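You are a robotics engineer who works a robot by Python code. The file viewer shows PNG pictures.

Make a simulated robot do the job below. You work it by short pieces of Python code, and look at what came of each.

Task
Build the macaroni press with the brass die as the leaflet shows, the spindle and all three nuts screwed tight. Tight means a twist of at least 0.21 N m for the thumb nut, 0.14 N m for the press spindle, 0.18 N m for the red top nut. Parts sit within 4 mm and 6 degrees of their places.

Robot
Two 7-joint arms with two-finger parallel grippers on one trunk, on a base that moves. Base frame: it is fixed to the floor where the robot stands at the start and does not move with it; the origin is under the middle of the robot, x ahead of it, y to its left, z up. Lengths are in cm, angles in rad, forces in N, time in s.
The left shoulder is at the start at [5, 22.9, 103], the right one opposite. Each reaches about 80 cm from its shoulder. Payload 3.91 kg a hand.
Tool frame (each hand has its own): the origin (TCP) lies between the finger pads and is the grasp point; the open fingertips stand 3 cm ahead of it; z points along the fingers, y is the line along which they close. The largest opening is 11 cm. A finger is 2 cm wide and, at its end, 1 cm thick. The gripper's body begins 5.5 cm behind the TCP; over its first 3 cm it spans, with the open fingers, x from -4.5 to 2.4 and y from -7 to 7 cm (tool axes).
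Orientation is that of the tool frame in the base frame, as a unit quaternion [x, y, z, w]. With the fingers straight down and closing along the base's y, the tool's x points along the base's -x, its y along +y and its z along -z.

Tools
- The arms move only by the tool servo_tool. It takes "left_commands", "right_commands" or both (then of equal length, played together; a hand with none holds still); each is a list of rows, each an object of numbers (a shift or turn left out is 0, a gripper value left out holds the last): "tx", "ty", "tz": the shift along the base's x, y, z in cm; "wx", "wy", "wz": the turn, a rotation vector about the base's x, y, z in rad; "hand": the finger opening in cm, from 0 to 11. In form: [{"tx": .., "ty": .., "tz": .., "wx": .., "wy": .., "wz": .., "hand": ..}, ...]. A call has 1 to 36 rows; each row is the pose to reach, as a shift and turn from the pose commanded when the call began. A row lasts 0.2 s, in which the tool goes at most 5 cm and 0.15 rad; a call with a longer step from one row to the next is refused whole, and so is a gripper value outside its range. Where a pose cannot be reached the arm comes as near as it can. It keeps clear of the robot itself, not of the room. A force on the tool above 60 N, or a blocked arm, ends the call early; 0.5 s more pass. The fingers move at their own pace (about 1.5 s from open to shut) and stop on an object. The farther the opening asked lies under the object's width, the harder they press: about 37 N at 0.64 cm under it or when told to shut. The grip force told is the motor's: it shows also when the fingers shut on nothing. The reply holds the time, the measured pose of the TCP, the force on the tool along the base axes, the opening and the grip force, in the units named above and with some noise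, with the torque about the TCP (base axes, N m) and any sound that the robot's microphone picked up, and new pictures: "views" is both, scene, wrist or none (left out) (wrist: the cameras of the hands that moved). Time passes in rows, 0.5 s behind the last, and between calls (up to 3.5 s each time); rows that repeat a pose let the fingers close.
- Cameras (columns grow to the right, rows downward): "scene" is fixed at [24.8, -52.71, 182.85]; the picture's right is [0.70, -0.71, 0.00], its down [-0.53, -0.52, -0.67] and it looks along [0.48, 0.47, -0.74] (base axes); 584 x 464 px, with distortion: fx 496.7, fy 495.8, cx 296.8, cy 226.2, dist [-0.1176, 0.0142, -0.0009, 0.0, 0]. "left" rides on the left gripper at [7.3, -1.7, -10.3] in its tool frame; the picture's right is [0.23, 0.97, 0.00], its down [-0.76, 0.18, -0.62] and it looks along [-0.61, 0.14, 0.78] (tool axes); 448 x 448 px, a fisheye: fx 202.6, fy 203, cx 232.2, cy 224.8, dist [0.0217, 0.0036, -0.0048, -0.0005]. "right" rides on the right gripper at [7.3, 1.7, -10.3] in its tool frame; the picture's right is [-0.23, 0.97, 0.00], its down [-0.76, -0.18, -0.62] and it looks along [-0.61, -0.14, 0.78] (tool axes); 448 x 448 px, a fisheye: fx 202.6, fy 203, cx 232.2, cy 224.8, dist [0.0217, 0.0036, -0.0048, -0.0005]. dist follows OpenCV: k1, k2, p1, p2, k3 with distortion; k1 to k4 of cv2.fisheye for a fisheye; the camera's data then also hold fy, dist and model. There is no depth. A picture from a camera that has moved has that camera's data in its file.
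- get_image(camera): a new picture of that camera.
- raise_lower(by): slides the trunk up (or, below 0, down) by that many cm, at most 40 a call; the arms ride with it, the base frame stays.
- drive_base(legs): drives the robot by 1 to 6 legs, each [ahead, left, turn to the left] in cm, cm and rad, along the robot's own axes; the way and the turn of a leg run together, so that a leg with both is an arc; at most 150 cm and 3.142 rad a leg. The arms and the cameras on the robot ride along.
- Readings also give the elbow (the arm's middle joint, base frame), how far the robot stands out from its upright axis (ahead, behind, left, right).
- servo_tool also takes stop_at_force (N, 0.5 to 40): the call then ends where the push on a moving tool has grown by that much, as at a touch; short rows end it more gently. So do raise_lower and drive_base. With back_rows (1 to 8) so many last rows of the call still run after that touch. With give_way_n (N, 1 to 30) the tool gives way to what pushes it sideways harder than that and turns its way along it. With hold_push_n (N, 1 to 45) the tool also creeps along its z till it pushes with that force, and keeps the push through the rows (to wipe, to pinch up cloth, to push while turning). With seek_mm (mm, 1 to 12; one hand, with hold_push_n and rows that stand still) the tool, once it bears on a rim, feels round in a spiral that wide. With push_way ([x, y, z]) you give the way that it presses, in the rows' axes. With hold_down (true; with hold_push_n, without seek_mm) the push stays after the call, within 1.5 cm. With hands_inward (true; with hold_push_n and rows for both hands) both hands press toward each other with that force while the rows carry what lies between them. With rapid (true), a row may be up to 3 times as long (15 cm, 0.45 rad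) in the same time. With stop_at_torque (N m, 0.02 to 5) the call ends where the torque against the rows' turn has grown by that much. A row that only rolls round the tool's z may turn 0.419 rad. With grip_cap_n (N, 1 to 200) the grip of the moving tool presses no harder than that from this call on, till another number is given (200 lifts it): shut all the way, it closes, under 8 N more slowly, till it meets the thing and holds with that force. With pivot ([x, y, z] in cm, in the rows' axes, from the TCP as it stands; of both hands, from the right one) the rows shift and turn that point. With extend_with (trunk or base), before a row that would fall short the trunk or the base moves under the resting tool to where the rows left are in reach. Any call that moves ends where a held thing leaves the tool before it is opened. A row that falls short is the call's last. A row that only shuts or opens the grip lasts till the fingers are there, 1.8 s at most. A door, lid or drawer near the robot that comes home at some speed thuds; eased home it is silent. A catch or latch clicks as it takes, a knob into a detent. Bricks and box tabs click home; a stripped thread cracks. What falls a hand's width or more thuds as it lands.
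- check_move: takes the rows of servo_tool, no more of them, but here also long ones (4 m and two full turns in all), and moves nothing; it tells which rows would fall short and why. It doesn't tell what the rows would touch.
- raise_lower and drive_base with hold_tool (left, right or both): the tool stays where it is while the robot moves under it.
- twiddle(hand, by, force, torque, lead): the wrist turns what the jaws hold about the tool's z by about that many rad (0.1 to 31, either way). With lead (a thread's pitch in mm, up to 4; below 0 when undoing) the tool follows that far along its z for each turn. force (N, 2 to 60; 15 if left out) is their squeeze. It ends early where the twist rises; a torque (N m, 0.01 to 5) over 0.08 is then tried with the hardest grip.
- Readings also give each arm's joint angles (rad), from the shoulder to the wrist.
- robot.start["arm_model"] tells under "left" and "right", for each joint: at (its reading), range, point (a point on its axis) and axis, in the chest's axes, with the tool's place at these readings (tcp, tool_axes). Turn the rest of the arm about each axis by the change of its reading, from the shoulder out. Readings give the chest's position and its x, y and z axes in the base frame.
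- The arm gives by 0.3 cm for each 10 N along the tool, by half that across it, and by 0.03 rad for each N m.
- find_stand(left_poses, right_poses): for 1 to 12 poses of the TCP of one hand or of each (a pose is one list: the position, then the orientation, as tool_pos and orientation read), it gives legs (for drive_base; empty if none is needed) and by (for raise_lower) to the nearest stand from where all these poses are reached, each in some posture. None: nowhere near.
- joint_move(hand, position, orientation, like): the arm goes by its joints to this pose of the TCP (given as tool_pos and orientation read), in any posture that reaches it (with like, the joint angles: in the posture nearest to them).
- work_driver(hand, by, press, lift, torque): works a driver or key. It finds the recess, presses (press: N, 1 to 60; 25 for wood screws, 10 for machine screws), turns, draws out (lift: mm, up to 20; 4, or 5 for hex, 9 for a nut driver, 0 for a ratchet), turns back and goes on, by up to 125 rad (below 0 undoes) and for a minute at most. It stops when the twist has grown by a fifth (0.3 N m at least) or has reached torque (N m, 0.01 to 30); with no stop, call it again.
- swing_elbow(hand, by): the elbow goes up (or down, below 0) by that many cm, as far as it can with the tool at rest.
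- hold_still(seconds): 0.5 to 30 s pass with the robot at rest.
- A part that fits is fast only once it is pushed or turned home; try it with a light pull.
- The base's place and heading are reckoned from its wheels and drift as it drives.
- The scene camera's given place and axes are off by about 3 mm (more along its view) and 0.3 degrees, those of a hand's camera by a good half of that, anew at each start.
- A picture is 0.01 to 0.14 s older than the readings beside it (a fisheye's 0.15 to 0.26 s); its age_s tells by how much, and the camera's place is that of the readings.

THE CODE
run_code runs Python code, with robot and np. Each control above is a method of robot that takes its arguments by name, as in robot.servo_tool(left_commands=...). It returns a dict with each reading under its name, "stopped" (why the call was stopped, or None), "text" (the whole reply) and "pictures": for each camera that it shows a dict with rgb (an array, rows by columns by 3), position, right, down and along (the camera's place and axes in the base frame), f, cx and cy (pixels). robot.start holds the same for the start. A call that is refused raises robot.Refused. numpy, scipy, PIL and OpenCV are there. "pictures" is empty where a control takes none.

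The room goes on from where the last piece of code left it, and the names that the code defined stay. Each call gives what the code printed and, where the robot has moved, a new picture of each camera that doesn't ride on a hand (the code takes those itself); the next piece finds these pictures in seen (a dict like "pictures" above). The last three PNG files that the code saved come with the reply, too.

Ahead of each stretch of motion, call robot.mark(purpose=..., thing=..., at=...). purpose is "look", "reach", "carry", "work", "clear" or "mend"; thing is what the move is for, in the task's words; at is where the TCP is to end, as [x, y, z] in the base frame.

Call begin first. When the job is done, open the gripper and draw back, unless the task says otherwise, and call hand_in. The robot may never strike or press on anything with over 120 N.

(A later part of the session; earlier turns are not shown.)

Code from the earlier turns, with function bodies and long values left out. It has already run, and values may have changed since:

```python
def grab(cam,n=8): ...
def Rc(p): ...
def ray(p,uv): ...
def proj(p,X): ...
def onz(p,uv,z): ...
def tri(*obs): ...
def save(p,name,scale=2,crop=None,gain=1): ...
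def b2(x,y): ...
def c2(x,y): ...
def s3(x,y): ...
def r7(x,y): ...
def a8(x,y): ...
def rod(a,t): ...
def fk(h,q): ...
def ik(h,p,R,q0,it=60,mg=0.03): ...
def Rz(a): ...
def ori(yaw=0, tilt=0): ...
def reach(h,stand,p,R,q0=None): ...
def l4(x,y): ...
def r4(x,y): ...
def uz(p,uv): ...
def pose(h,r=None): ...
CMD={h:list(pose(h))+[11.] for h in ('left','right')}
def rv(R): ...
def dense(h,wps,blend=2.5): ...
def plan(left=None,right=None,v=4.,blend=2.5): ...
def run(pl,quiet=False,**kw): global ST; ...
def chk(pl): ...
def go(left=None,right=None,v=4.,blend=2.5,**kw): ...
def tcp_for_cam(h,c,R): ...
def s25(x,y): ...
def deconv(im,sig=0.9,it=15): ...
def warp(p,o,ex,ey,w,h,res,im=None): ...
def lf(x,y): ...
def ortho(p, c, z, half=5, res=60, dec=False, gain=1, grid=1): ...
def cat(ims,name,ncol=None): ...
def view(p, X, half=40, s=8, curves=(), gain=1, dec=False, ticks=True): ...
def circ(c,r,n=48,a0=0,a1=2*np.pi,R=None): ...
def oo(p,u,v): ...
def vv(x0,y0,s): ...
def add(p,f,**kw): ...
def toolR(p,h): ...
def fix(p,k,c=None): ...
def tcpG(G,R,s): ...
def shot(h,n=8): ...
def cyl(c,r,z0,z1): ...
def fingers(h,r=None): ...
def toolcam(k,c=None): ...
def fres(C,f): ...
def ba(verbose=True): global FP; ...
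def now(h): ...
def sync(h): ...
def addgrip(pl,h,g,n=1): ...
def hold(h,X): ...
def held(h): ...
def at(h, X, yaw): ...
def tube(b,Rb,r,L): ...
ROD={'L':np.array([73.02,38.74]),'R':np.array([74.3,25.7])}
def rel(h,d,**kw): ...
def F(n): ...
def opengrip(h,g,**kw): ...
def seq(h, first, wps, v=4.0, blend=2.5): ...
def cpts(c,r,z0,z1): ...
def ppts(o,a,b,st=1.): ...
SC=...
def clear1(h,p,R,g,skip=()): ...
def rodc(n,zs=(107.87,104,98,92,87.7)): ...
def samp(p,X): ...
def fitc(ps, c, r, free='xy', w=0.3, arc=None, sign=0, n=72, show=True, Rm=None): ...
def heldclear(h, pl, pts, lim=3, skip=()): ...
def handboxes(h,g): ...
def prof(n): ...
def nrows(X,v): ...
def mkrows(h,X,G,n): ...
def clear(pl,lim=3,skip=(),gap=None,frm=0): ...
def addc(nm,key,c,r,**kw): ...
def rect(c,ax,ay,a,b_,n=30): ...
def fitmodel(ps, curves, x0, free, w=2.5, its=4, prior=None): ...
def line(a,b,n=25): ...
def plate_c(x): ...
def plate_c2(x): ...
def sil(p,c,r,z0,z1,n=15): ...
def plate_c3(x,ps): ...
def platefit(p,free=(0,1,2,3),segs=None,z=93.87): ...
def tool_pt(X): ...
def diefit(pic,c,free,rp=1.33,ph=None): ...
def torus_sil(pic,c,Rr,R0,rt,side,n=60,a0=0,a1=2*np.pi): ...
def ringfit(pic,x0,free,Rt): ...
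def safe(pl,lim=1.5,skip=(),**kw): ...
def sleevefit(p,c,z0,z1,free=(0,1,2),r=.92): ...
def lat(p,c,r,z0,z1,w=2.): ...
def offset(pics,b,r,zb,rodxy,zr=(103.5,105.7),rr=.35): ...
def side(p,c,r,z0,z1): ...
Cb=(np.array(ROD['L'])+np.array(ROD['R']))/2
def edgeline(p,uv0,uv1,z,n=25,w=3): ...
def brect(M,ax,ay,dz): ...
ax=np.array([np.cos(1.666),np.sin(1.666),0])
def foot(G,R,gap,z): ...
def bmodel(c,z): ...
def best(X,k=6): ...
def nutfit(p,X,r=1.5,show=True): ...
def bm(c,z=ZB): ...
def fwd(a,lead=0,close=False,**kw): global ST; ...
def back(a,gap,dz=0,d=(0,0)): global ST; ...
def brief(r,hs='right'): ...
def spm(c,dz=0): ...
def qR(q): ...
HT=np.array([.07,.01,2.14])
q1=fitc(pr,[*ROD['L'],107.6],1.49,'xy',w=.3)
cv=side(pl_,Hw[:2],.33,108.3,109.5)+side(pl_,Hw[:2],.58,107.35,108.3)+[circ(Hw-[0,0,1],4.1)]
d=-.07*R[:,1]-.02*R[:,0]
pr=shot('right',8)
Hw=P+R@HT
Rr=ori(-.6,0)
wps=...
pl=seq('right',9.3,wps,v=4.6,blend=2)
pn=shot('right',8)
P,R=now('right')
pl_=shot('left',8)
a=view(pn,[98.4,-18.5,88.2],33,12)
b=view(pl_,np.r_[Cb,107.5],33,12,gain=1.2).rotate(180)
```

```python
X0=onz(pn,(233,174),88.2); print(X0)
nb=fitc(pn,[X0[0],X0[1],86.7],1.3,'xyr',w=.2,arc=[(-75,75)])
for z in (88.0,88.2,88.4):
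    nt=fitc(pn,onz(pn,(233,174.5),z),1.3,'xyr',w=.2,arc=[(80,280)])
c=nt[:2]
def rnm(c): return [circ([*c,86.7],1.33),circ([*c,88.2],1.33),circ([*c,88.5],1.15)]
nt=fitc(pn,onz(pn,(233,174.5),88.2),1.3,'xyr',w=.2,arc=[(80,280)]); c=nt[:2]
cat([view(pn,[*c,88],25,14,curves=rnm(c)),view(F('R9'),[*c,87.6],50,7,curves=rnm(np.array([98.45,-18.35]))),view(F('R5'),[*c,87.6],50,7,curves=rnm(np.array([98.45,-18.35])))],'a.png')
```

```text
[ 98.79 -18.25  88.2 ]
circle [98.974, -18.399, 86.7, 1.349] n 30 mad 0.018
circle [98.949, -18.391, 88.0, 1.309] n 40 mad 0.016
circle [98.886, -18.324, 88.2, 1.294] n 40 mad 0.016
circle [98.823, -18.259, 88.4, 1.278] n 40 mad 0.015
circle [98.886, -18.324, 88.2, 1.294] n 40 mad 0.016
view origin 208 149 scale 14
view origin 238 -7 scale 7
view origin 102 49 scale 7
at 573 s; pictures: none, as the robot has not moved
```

View /workdir/runs/start0/a.png

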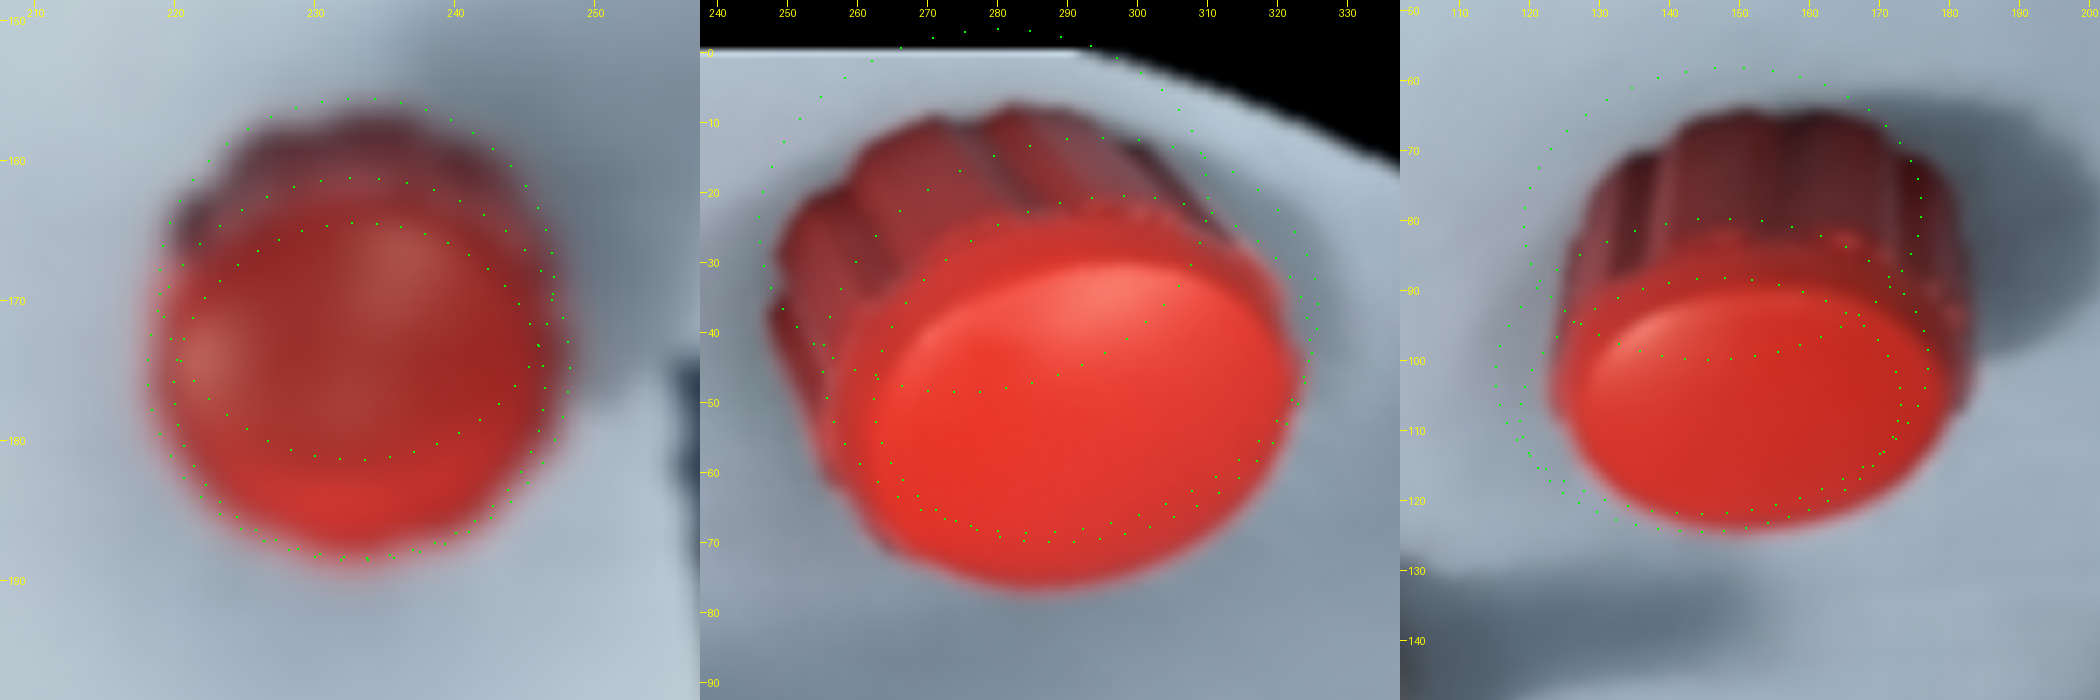

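```python
G=np.array([98.92,-18.38,90.25])
r=run(plan(right=[(G+[0,0,1.8],Rr,3.7),(G,Rr,3.7)],v=1.5,blend=0),stop_at_force=5)
pn2=shot('right',8); sync('right'); P,R=now('right')
nb=fitc(pn2,[98.92,-18.36,86.7],1.32,'xy',w=.25,arc=[(-75,75)])
nt=fitc(pn2,[98.92,-18.36,88.1],1.31,'xy',w=.25,arc=[(80,280)])
print(P,R.T@(nb[:3]-P),R.T@(nt[:3]-P))
view(pn2,nt[:3],35,11,curves=[circ(nb[:3],1.32),circ(nt[:3],1.31)]).save('a.png')
```

```text
right [99.01, -18.22, 90.0] [0.296, 0.955, 0.002, 0.001] F [-0.2, -0.1, 0.1] T [-0.02, -0.01, 0.02] gap 3.77 0.1 q [1.274, 1.204, -1.569, 1.145, -1.552, 1.272, -2.046]
 t 575.3 stopped: None ["right joints allow a turn about the tool's z of: [5.061, -0.873]"]
circle [98.816, -18.287, 86.7, 1.32] n 30 mad 0.017
circle [98.762, -18.185, 88.1, 1.31] n 40 mad 0.018
[ 99.02 -18.38  90.05] [ 0.23 -0.04  3.35] [0.33 0.01 1.95]
view origin 192 160 scale 11
at 575 s; pictures: scene, a.png
```

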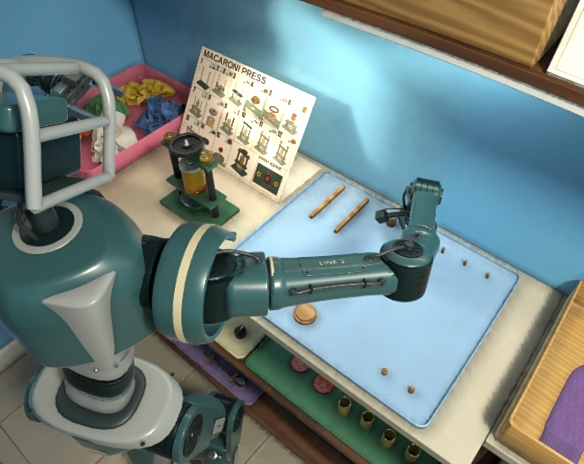

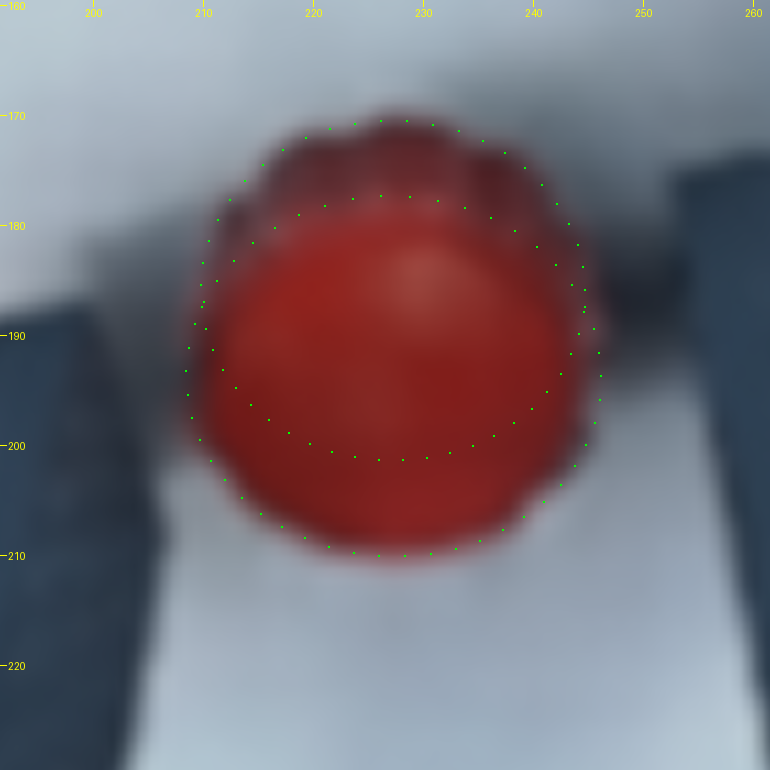

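```python
d=.22*R[:,0]-.01*R[:,1]
row=dict(tx=float(d[0]),ty=float(d[1]),tz=.18)
r=run({'right_commands':[row,row,dict(row,hand=0)]},grip_cap_n=25)
pn2=shot('right',8); sync('right'); P,R=now('right')
nb=fitc(pn2,nb[:3],1.32,'xy',w=.25,arc=[(-60,60)])
nt=fitc(pn2,nt[:3],1.31,'xy',w=.25,arc=[(110,250)])
print(P,R.T@(nb[:3]-P),R.T@(nt[:3]-P))
view(pn2,nt[:3],35,11,curves=[circ(nb[:3],1.32),circ(nt[:3],1.31)]).save('a.png')
```

```text
right [98.62, -18.05, 90.4] [0.293, 0.956, 0.001, 0.002] F [0.5, -0.2, -0.2] T [-0.04, -0.01, 0.0] gap 2.7 21.4 q [1.279, 1.215, -1.567, 1.168, -1.559, 1.278, -2.037]
 t 576.9 stopped: None ['right_mean force: [-0.34, 0.21, 0.11]', "right joints allow a turn about the tool's z of: [5.061, -0.873]"]
circle [98.843, -18.282, 86.7, 1.32] n 24 mad 0.026
circle [98.783, -18.224, 88.1, 1.31] n 28 mad 0.011
[ 98.8  -18.28  90.36] [-0.03  0.01  3.66] [0.05 0.03 2.26]
view origin 194 161 scale 11
at 577 s; pictures: scene, a.png
```

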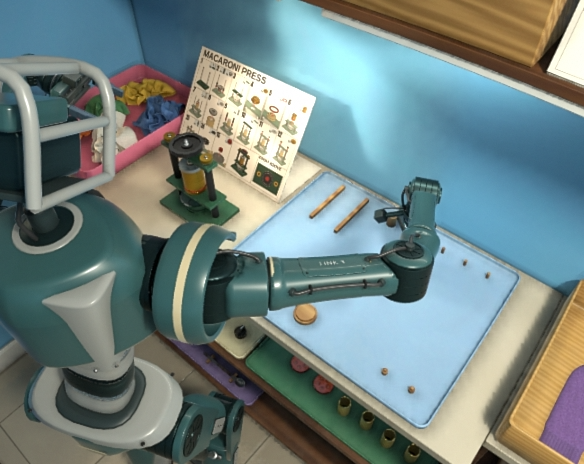

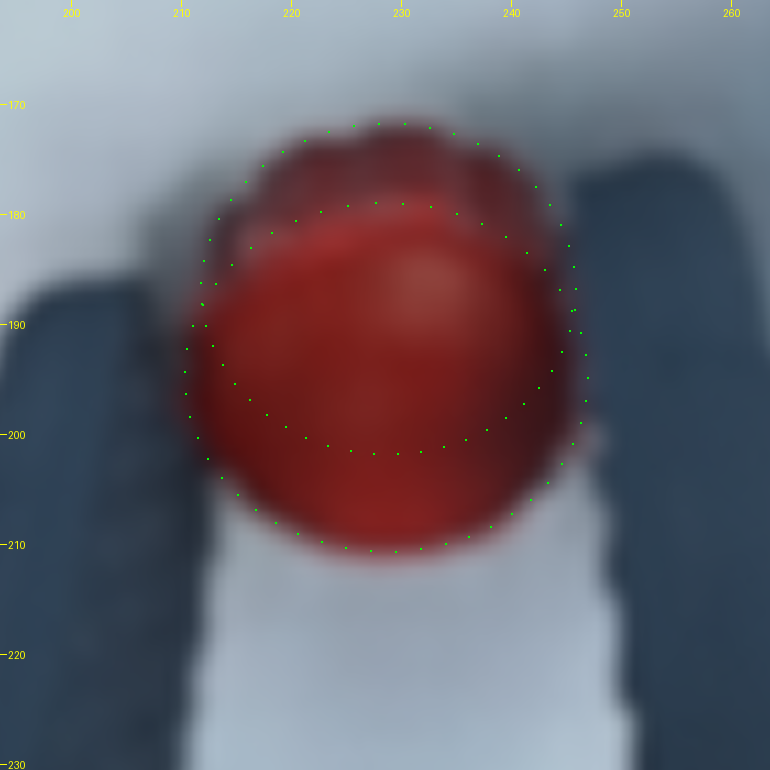

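```python
SC.pop('red')
RT=np.array([.0,.02,3.66])
Rp=ori(.65,0)
Tg=np.r_[Cb+[0,0],109.5+1.7]-Rp@RT; print(Tg)
pl=plan(right=[(P+[-.5,.5,4],None,None),(np.array([88,-2,103.]),ori(0,0),None),(np.array([76.8,19,114.5]),Rp,None),(Tg+[.3,-2,.5],Rp,None),(Tg,Rp,None)],v=4.6,blend=2)
safe(pl,lim=1.5,gap=2.7,skip=('table',))
robot.mark(purpose='carry',thing='red top nut',at=[float(Cb[0]),float(Cb[1]),112.6])
r=run(pl)
pr=shot('right',8); pl_=shot('left',8)
sync('right'); P,R=now('right'); Nb=P+R@RT; print(P,Nb)
for k in 'LR':
    q=fitc(pr,[*ROD[k],107.6],1.49,'xy',w=.3,arc=[(0,360)]); globals()['nq'+k]=q
mid=(nqL[:3]+nqR[:3])/2; print(mid, R.T@(mid-Nb))
a=view(pr,Nb-[0,0,1.5],36,11,curves=[circ(Nb,1.32),circ([*Nb[:2],109.5],.33),circ([*Nb[:2],108.4],.686),circ([*Nb[:2],108.45],1.4)],gain=1.3)
cv=side(pl_,Nb[:2],.33,108.4,109.5)+side(pl_,Nb[:2],1.33,Nb[2],Nb[2]+1.4)+[circ(Nb,1.33)]
b=view(pl_,Nb-[0,0,.7],18,22,curves=cv,gain=1.2).rotate(180)
cat([a,b],'a.png')
```

```text
[ 73.6   32.14 114.86]
right clearances {'spin': (2.5, 'tip+', 17)}
17 rows: every row is in reach
right [73.49, 32.38, 114.74] [-0.318, 0.948, -0.005, -0.004] F [1.2, 0.4, -1.2] T [0.0, 0.01, -0.02] gap 2.7 21.4 q [1.765, 0.073, -1.461, 1.121, -1.443, 1.775, -2.161]
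 t 580.7 stopped: None ["right joints allow a turn about the tool's z of: [5.236, -0.698]"]
[ 73.53  32.23 114.82] [ 73.51  32.21 111.16]
circle [73.042, 38.822, 107.6, 1.49] n 72 mad 0.016
circle [74.291, 25.697, 107.6, 1.49] n 39 mad 0.014
[ 73.67  32.26 107.6 ] [-0.18 -0.03  3.56]
view origin 193 143 scale 11
view origin 191 134 scale 22
at 581 s; pictures: scene, a.png
```

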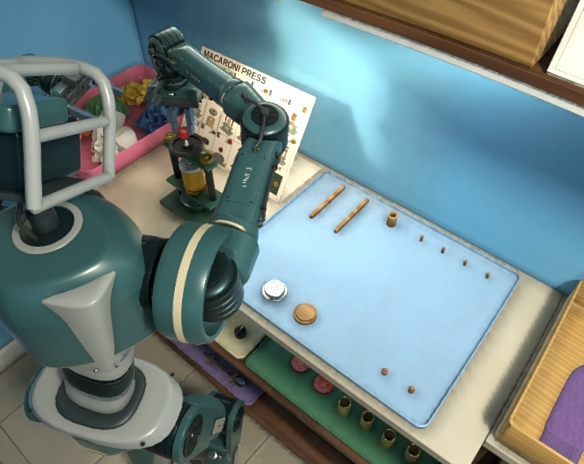

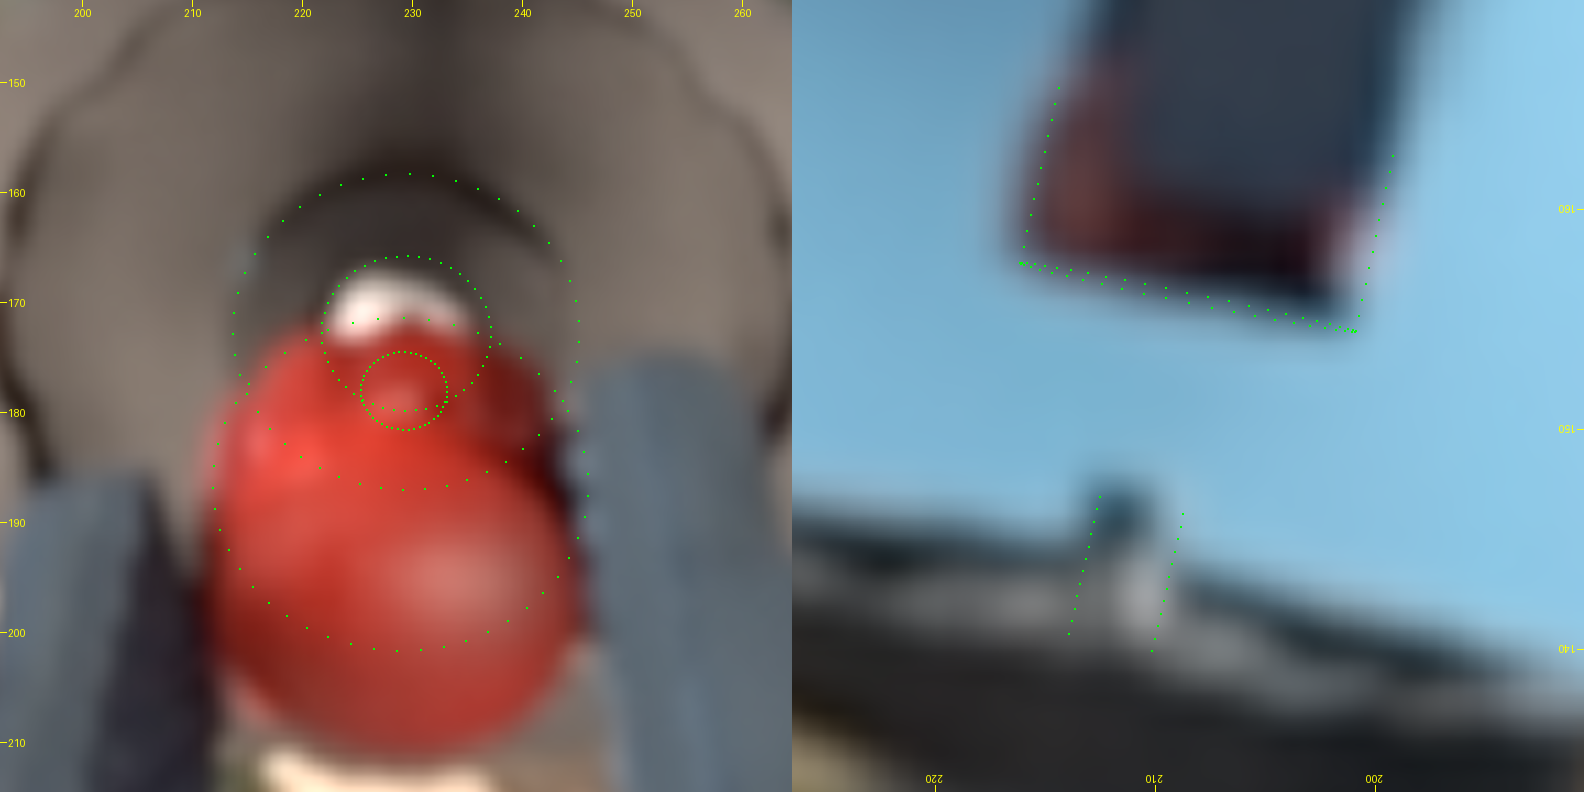

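```python
Nt=Nb-.03*R[:,0]
P1=Nt-Rp@RT
r=run(plan(right=[(P1+[0,0,-.9],Rp,None),(P1+[0,0,-3.0],Rp,None)],v=.35,blend=0),stop_at_force=3.5)
pr=shot('right',8); pl_=shot('left',8)
sync('right'); P,R=now('right'); Nb=P+R@RT; print(P,Nb)
a=view(pr,Nb-[0,0,0],36,11,curves=[circ(Nb,1.32),circ([*Nb[:2],108.45],1.4)],gain=1.3)
cv=side(pl_,Nb[:2],.33,108.4,109.5)+side(pl_,Nb[:2],1.33,Nb[2],Nb[2]+1.4)+[circ(Nb,1.33)]
b=view(pl_,Nb-[0,0,0],18,22,curves=cv,gain=1.2).rotate(180)
cat([a,b],'a.png')
```

```text
right [73.58, 32.31, 113.19] [-0.323, 0.946, 0.002, -0.002] F [-0.6, -2.2, -0.6] T [-0.07, 0.03, 0.01] gap 2.7 20.8 q [1.735, 0.093, -1.468, 1.157, -1.461, 1.74, -2.157]
 t 582.8 stopped: stopped in row 8 (right hand): the force on the tool changed by as much as was asked; the commanded pose now lies on the row's line, as far along as the tool got ["right joints allow a turn about the tool's z of: [5.236, -0.698]"]
[ 73.71  32.19 113.17] [ 73.68  32.22 109.51]
view origin 193 151 scale 11
view origin 194 129 scale 22
at 583 s; pictures: scene, a.png
```

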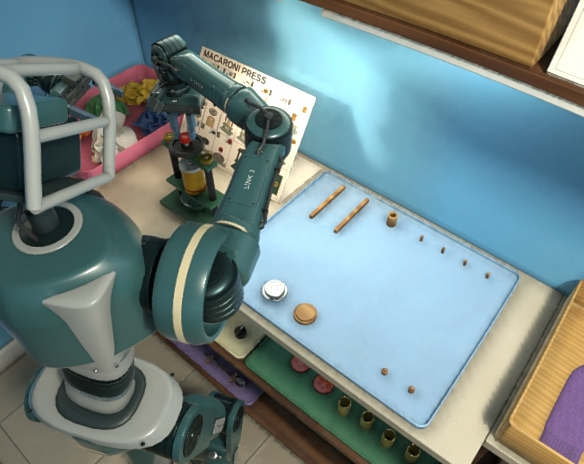

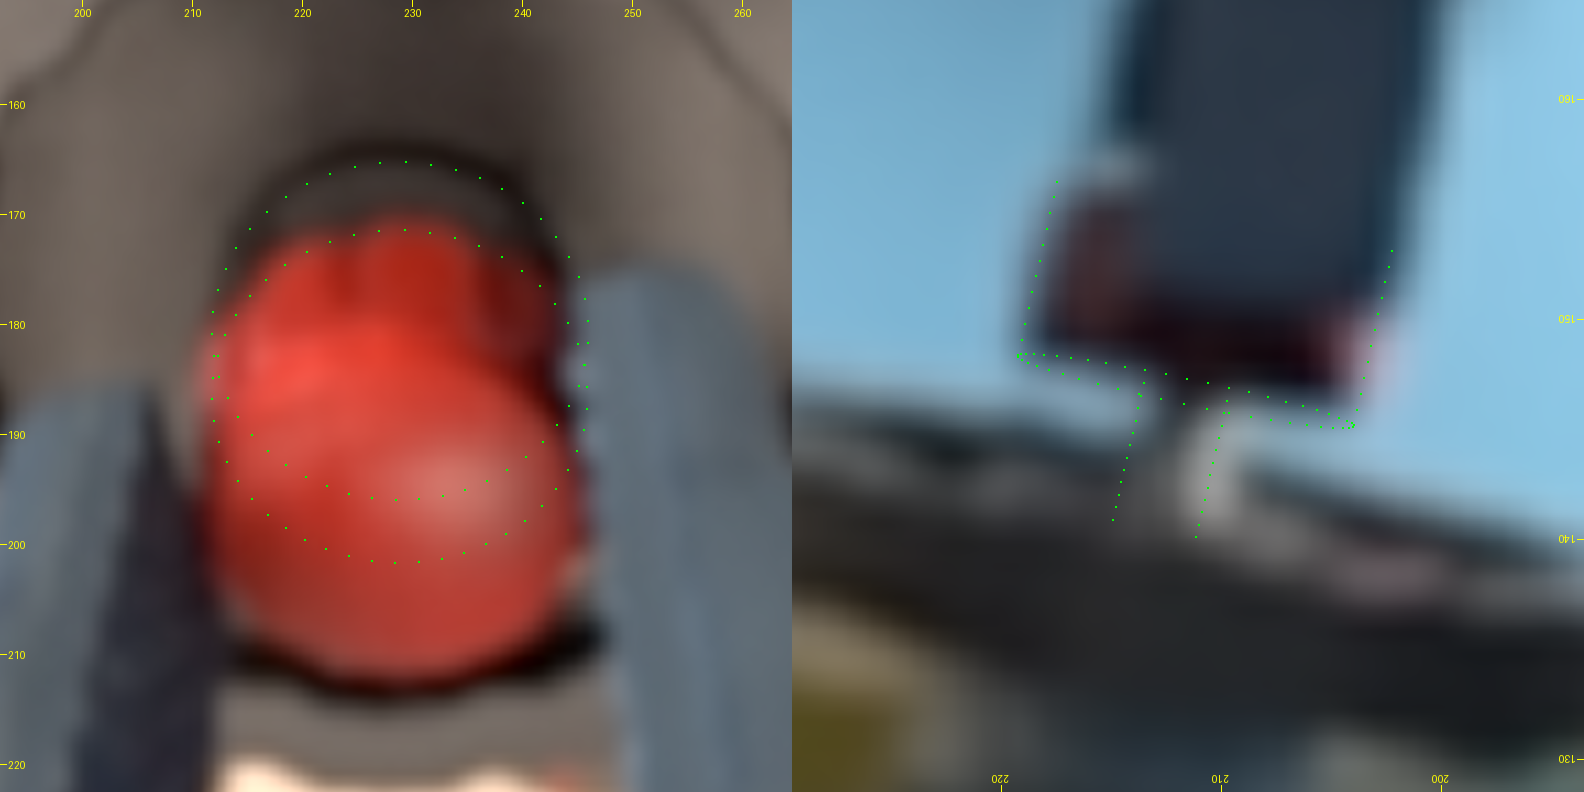

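```python
d=np.array([-.02,-.06,0])
r=run(plan(right=[rel('right',d+[0,0,.03]),rel('right',d+[0,0,-1.2])],v=.2,blend=0),stop_at_force=4)
pr=shot('right',8); pl_=shot('left',8)
sync('right'); P,R=now('right'); Nb=P+R@RT; print(P,Nb)
a=view(pr,Nb-[0,0,0],36,11,curves=[circ(Nb,1.32),circ([*Nb[:2],108.45],1.4)],gain=1.3)
cv=side(pl_,Nb[:2],.33,108.4,109.5)+side(pl_,Nb[:2],1.33,Nb[2],Nb[2]+1.4)+[circ(Nb,1.33)]
b=view(pl_,Nb-[0,0,0],18,22,curves=cv,gain=1.2).rotate(180)
cat([a,b],'a.png')
```

```text
right [73.56, 32.3, 113.16] [-0.323, 0.946, 0.002, -0.002] F [-0.1, -1.2, -0.4] T [0.01, 0.01, -0.01] gap 2.7 21.8 q [1.735, 0.094, -1.468, 1.161, -1.461, 1.74, -2.155]
 t 584.4 stopped: stopped in row 5 (right hand): the force on the tool changed by as much as was asked; the commanded pose now lies on the row's line, as far along as the tool got ["right joints allow a turn about the tool's z of: [5.236, -0.698]"]
[ 73.7   32.18 113.14] [ 73.67  32.21 109.48]
view origin 193 151 scale 11
view origin 194 129 scale 22
at 584 s; pictures: scene, a.png
```

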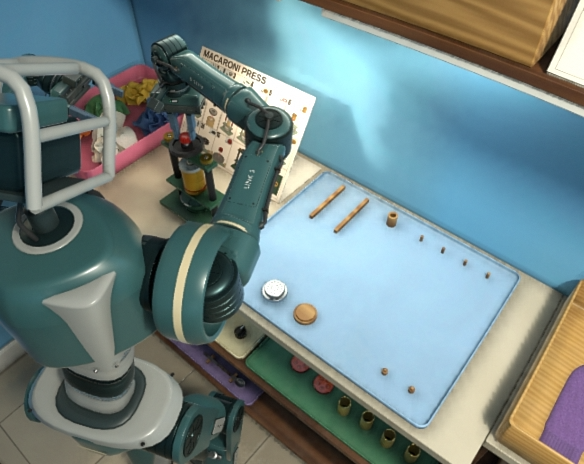

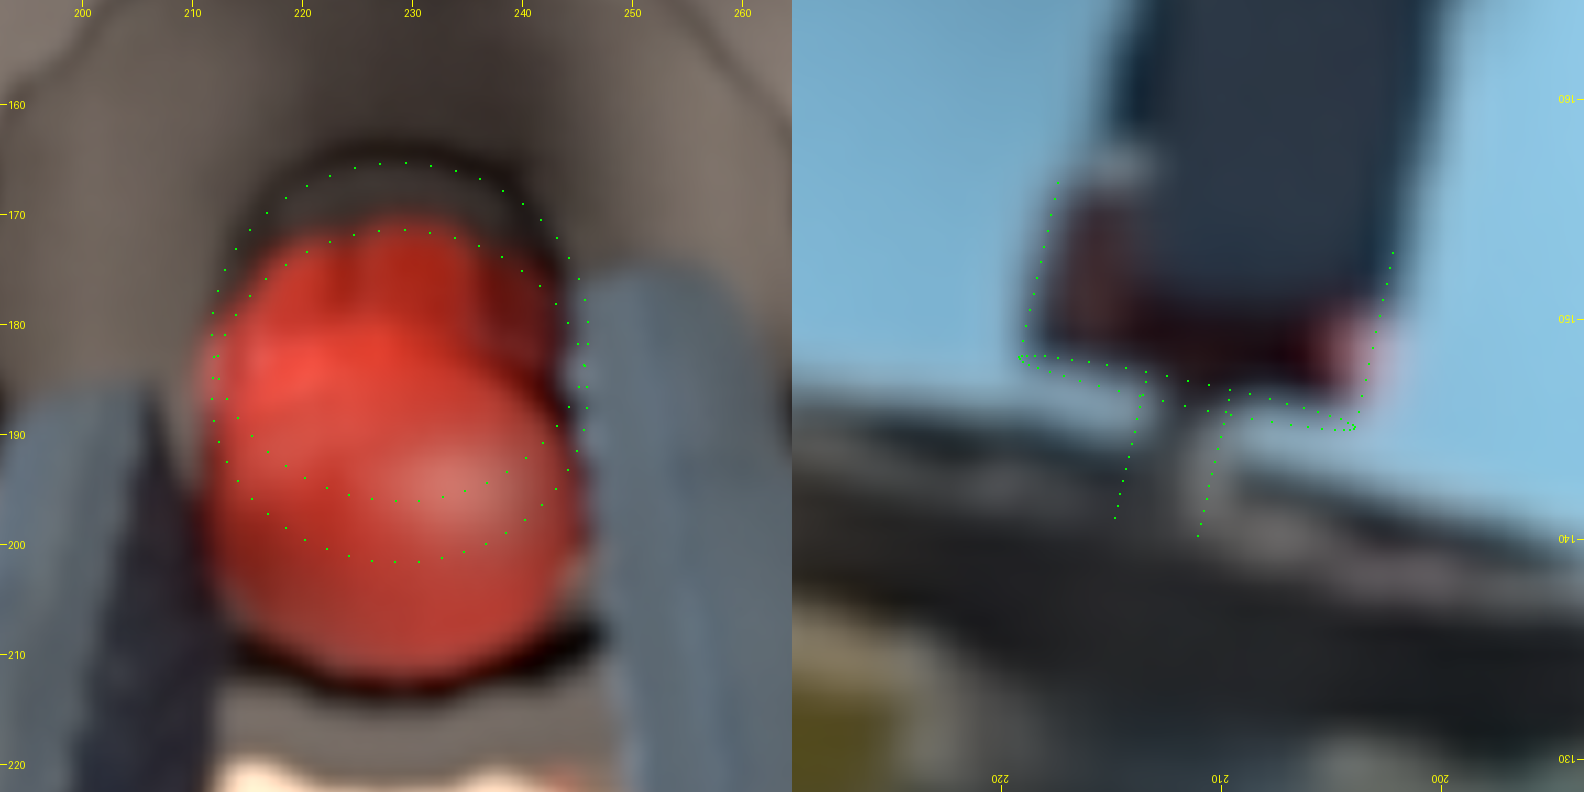

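```python
robot.mark(purpose='work',thing='red top nut',at=[float(Cb[0]),float(Cb[1]),112.1])
pl0=pl_
r=fwd(4.75,0,hold_push_n=4,stop_at_torque=.1)
pr=shot('right',8); pl_=shot('left',8)
sync('right'); P,R=now('right'); Nb=P+R@RT; print(P,Nb)
uvs=np.array(proj(pl_,[*Cb,109.5])).ravel()
cat([view(pr,Nb,26,15,gain=1.3),view(pl0,uvs,18,22,gain=1.2).rotate(180),view(pl_,uvs,18,22,gain=1.2).rotate(180)],'a.png')
```

```text
right [73.46, 32.19, 112.53] [0.887, -0.461, -0.002, 0.0] F [1.7, -1.4, 4.8] T [-0.14, -0.03, 0.03] gap 2.7 21.3 q [1.833, 0.098, -1.649, 1.168, -1.309, 1.625, 2.581]
 t 587.5 stopped: None ["right joints allow a turn about the tool's z of: [0.349, -5.585]"]
[ 73.69  32.17 112.58] [ 73.66  32.17 108.92]
view origin 203 161 scale 15
view origin 193 129 scale 22
view origin 193 129 scale 22
at 587 s; pictures: scene
```

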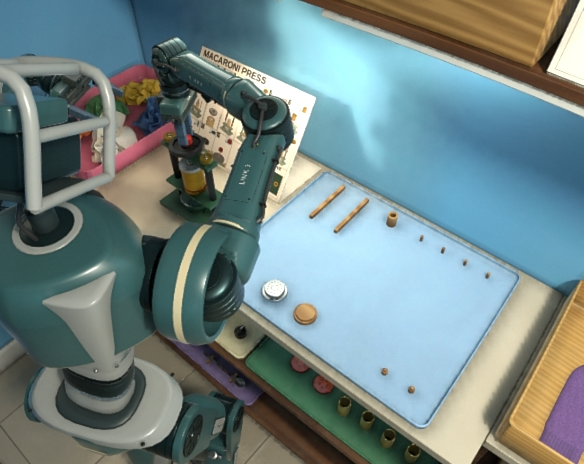

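View /workdir/runs/start0/a.png

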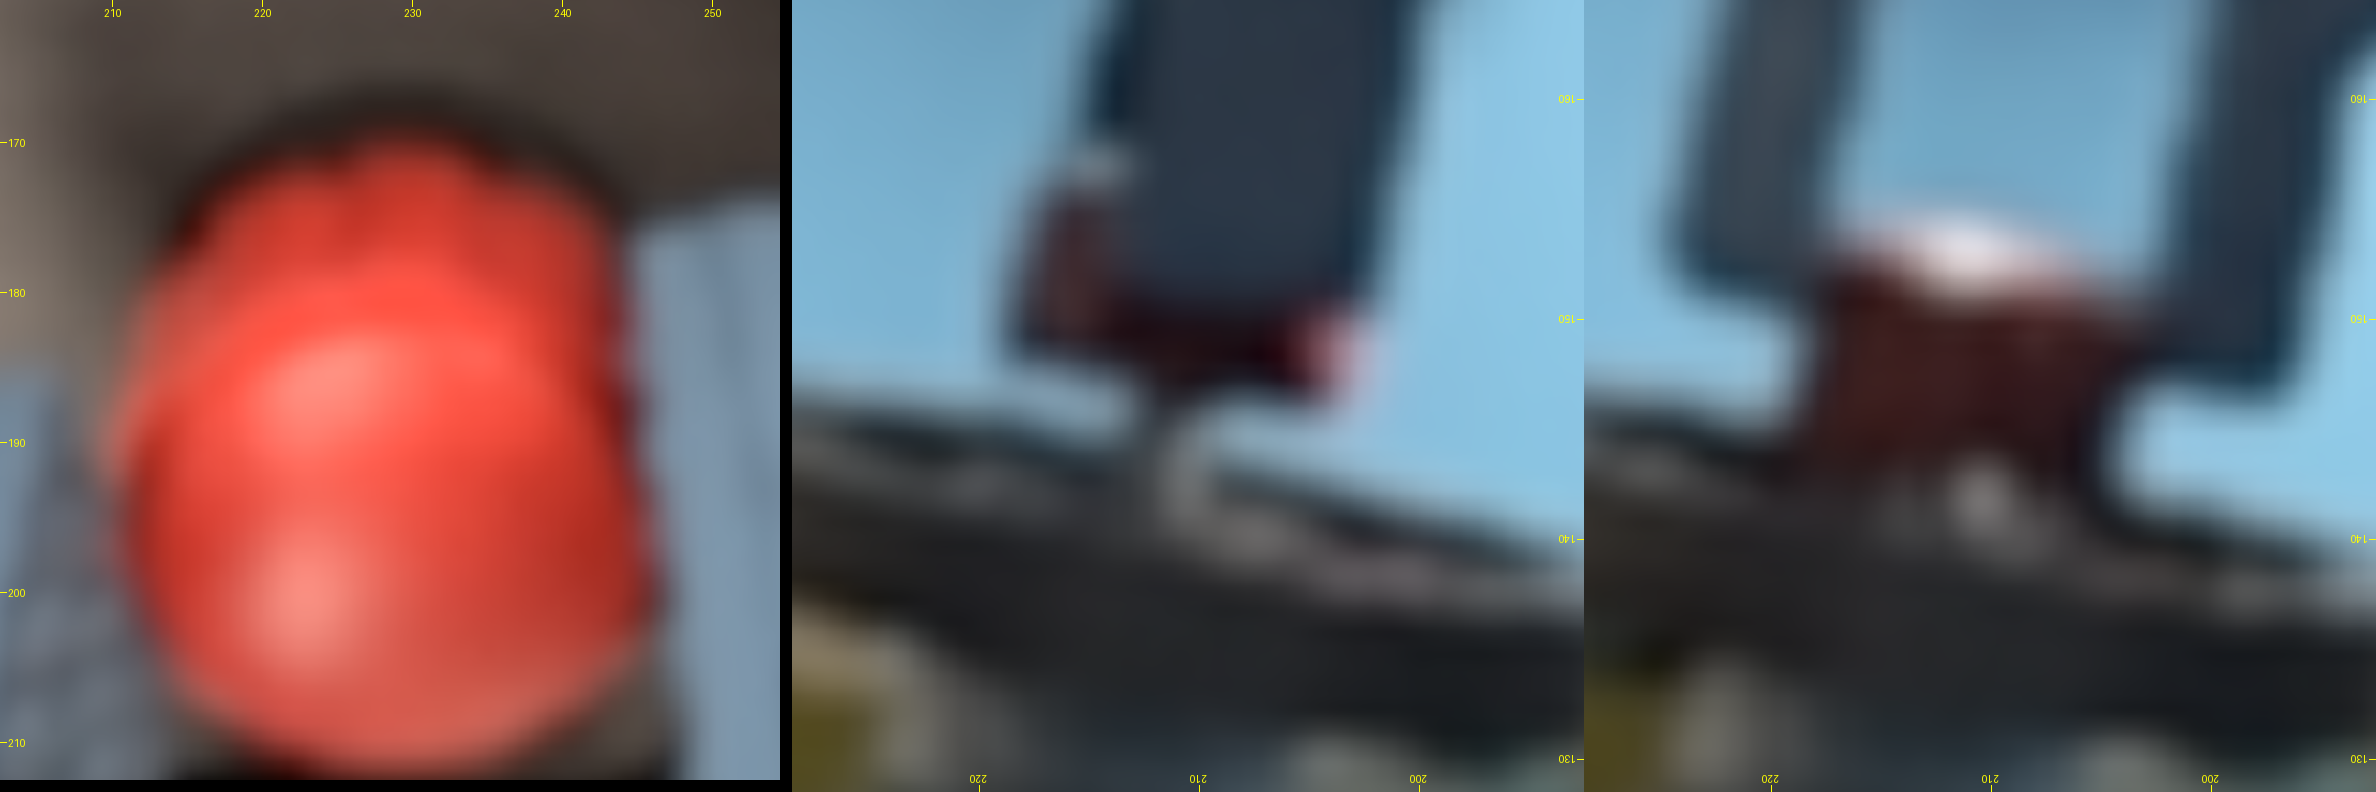

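```python
log=[]
for i in range(2):
    back(4.75,3.55,.1,(0.02,-.04) if i==0 else (0,0))
    r=fwd(4.75,0,close=True,hold_push_n=3,stop_at_torque=.1)
    log.append(now('right')[0])
    if r['stopped']: break
print(np.round(log,2))
pl0=pl_
pr=shot('right',8); pl_=shot('left',8)
sync('right'); P,R=now('right'); Nb=P+R@RT; print(P,Nb)
cat([view(pr,Nb,26,11,gain=1.3),view(pl0,uvs,18,16,gain=1.5).rotate(180),view(pl_,uvs,18,16,gain=1.5).rotate(180)],'a.png')
```

```text
right [73.65, 32.26, 112.55] [-0.325, 0.946, 0.003, -0.001] F [0.3, 0.4, -0.1] T [-0.01, 0.02, -0.04] gap 3.58 0.1 q [1.712, 0.096, -1.454, 1.169, -1.487, 1.738, -2.157]
 t 591.4 stopped: None ["right joints allow a turn about the tool's z of: [5.236, -0.698]"]
right [73.51, 32.33, 112.32] [0.887, -0.461, -0.004, 0.002] F [-0.4, -0.2, 3.3] T [-0.02, 0.04, 0.05] gap 2.7 21.6 q [1.799, 0.096, -1.602, 1.162, -1.353, 1.653, 2.588]
 t 595.9 stopped: None ["right joints allow a turn about the tool's z of: [0.349, -5.585]"]
right [73.53, 32.36, 112.35] [-0.324, 0.946, 0.002, 0.002] F [0.5, -0.8, -0.4] T [0.01, -0.02, -0.01] gap 3.59 0.0 q [1.705, 0.094, -1.445, 1.171, -1.501, 1.745, -2.154]
 t 599.6 stopped: None ["right joints allow a turn about the tool's z of: [5.236, -0.698]"]
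right [73.4, 32.42, 112.32] [0.887, -0.461, -0.001, 0.001] F [0.8, 0.2, 5.2] T [-0.02, 0.06, 0.02] gap 2.67 22.1 q [1.782, 0.096, -1.576, 1.166, -1.381, 1.667, 2.594]
 t 603.7 stopped: None ["right joints allow a turn about the tool's z of: [0.349, -5.585]"]
[[ 73.55  32.21 112.46]
 [ 73.44  32.29 112.31]]
[ 73.44  32.29 112.31] [ 73.42  32.29 108.66]
view origin 203 161 scale 11
view origin 193 129 scale 16
view origin 193 129 scale 16
at 604 s; pictures: scene, a.png
```

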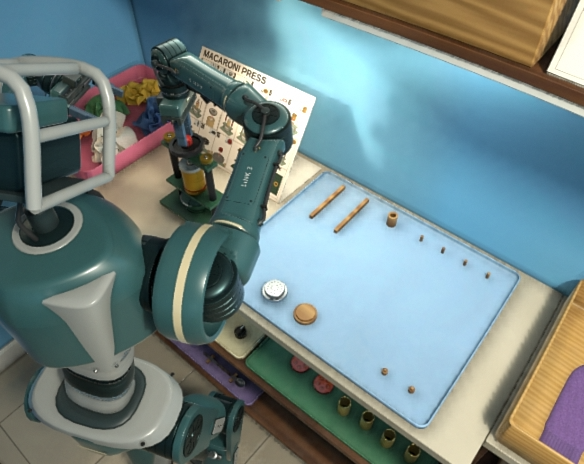

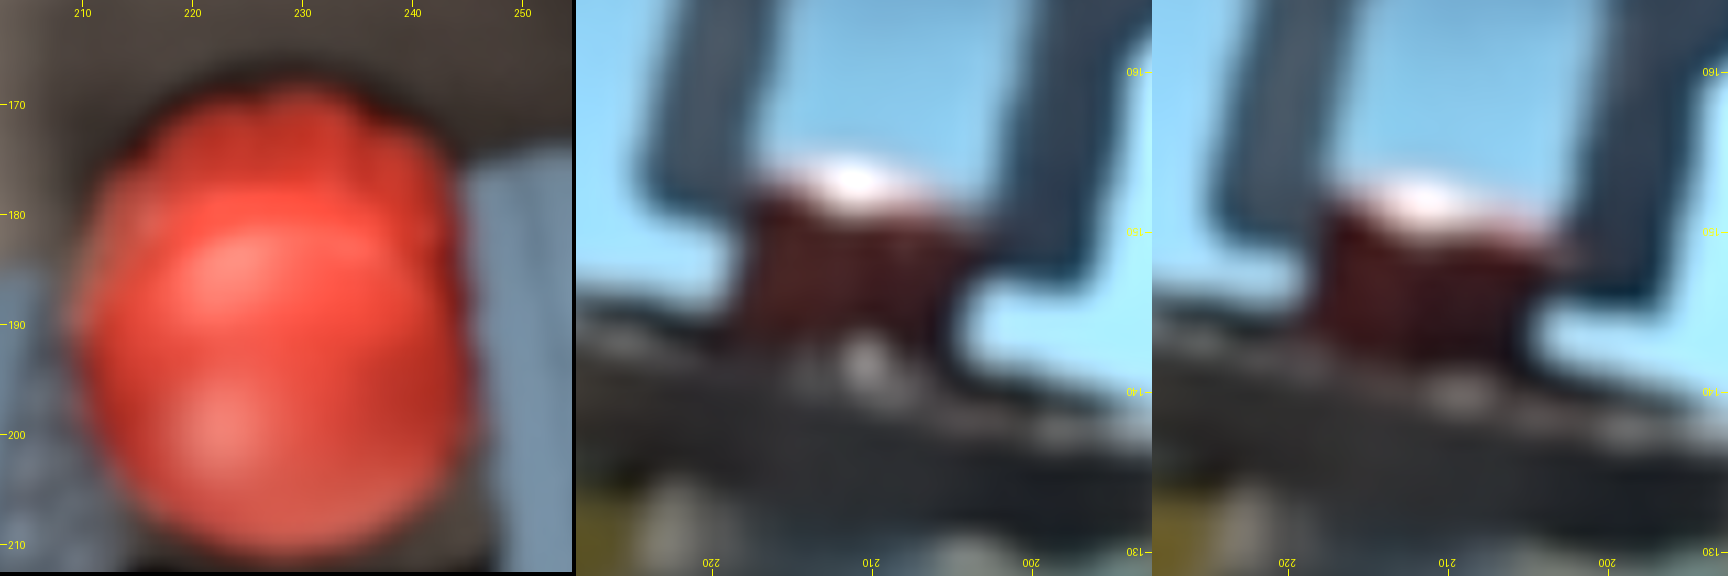

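```python
back(4.75,3.55,.05)
r=fwd(4.0,0,close=True,hold_push_n=3,stop_at_torque=.1)
back(3.2,3.55,.08)
r=robot.twiddle(hand='right',by=14,force=15,torque=.25,lead=1.5); ST=r; brief(r)
pl0=pl_
pr=shot('right',8); pl_=shot('left',8)
sync('right'); P,R=now('right'); CMD['right'][2]=r['right_finger_gap']; print(P)
cat([view(pr,[*Cb,109],26,11,gain=1.3),view(pl0,uvs,18,16,gain=1.5).rotate(180),view(pl_,uvs,18,16,gain=1.5).rotate(180)],'a.png')
```

```text
right [73.47, 32.28, 112.15] [-0.322, 0.947, 0.003, 0.001] F [0.3, 0.1, 0.2] T [0.0, 0.0, -0.01] gap 3.59 0.1 q [1.696, 0.101, -1.44, 1.183, -1.51, 1.744, -2.143]
 t 607.4 stopped: None ["right joints allow a turn about the tool's z of: [5.236, -0.698]"]
right [73.55, 32.31, 111.94] [0.995, -0.101, -0.001, 0.002] F [1.0, 1.1, 3.7] T [0.02, 0.0, -0.03] gap 2.7 21.6 q [1.751, 0.094, -1.532, 1.162, -1.422, 1.696, 1.843]
 t 611.1 stopped: None ["right joints allow a turn about the tool's z of: [1.222, -4.712]"]
right [73.55, 32.26, 111.97] [0.071, 0.997, 0.001, 0.0] F [0.2, 0.0, 0.3] T [-0.02, 0.02, 0.01] gap 3.58 0.1 q [1.702, 0.098, -1.45, 1.176, -1.501, 1.742, -1.349]
 t 613.6 stopped: None ["right joints allow a turn about the tool's z of: [4.363, -1.571]"]
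right [73.52, 32.28, 111.9] [0.904, 0.428, 0.002, -0.001] F [-0.6, 0.3, 0.0] T [-0.02, 0.04, 0.0] gap 4.17 0.2 q [1.728, 0.099, -1.496, 1.18, -1.463, 1.71, 0.768]
 t 628.1 stopped: the twist at the wrist rose to the torque asked for ['right_mean force: [-0.06, -0.34, -0.15]', 'fingers rolled: 1.92', 'strokes: 3']
[ 73.5   32.13 112.01]
view origin 203 164 scale 11
view origin 193 129 scale 16
view origin 193 129 scale 16
at 628 s; pictures: scene, a.png
```

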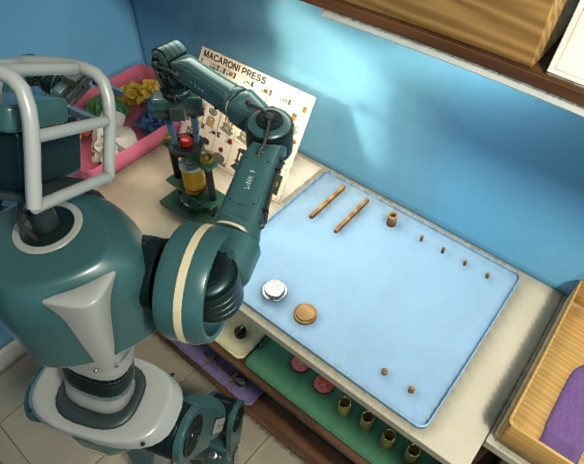

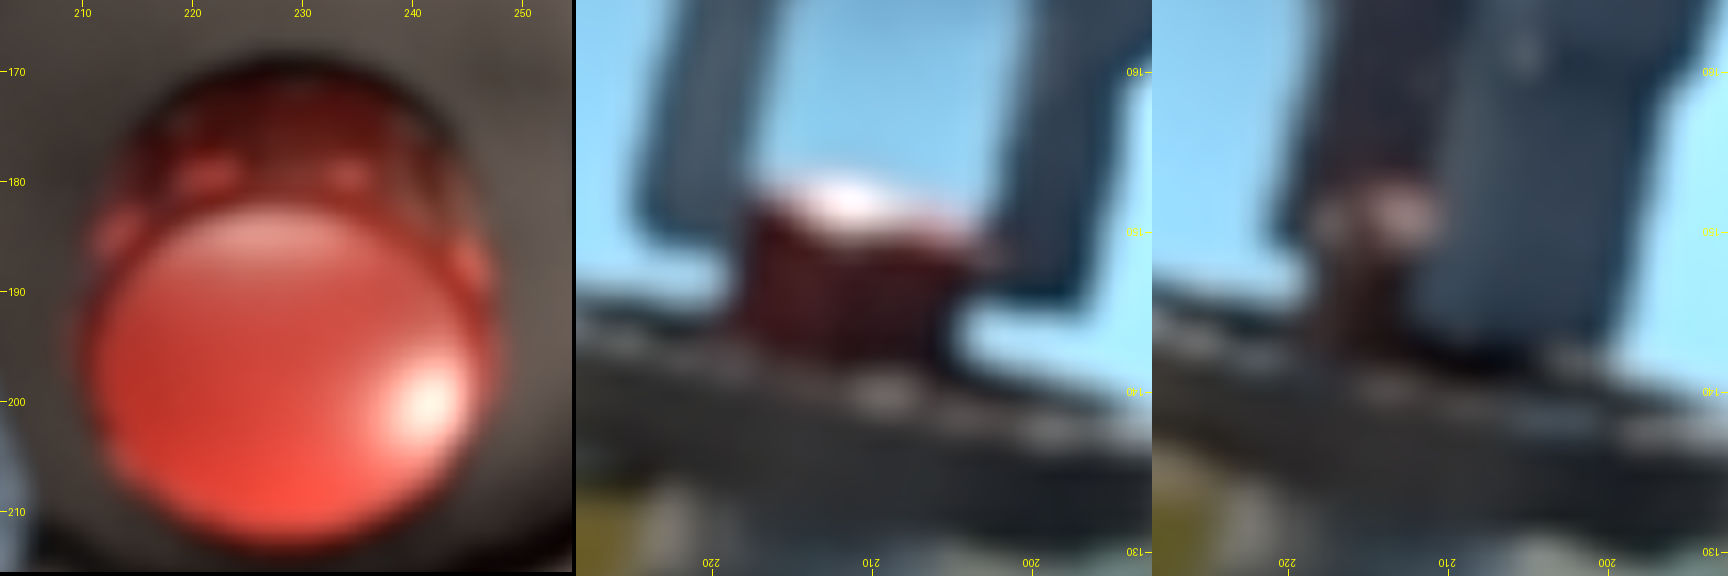

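```python
SC['redp']=cpts(Cb,1.35,108.4,110.3)
P,R,_=CMD['right']
end=np.array([68,8,120.])
pl=plan(right=[(P+[0,0,4],None,None),(end,None,8)],v=4.4,blend=2)
safe(pl,lim=0,skip=('wheelp',))
robot.mark(purpose='clear',thing='macaroni press',at=[float(v) for v in end])
r=run(pl)
pl_=shot('left',10); S=fix(grab('scene'),'S')
a=view(pl_,[*Cb,99],85,5,gain=1.2).rotate(180); b=view(S,[*Cb,98],53,8,gain=1.2)
cat([a,b],'a.png')
```

```text
right clearances {'redp': (0.7, 'tip+', 1), 'spin': (1.7, 'tip+', 1)}
9 rows: every row is in reach
right [67.92, 8.08, 119.91] [0.904, 0.428, 0.002, -0.002] F [0.6, -0.3, 0.0] T [0.02, -0.03, -0.01] gap 8.04 0.0 q [1.988, 0.822, -1.421, 2.093, -1.089, 1.803, 1.025]
 t 630.6 stopped: None ["right joints allow a turn about the tool's z of: [2.094, -4.014]"]
view origin 139 5 scale 5
view origin 140 123 scale 8
at 631 s; pictures: scene, a.png
```

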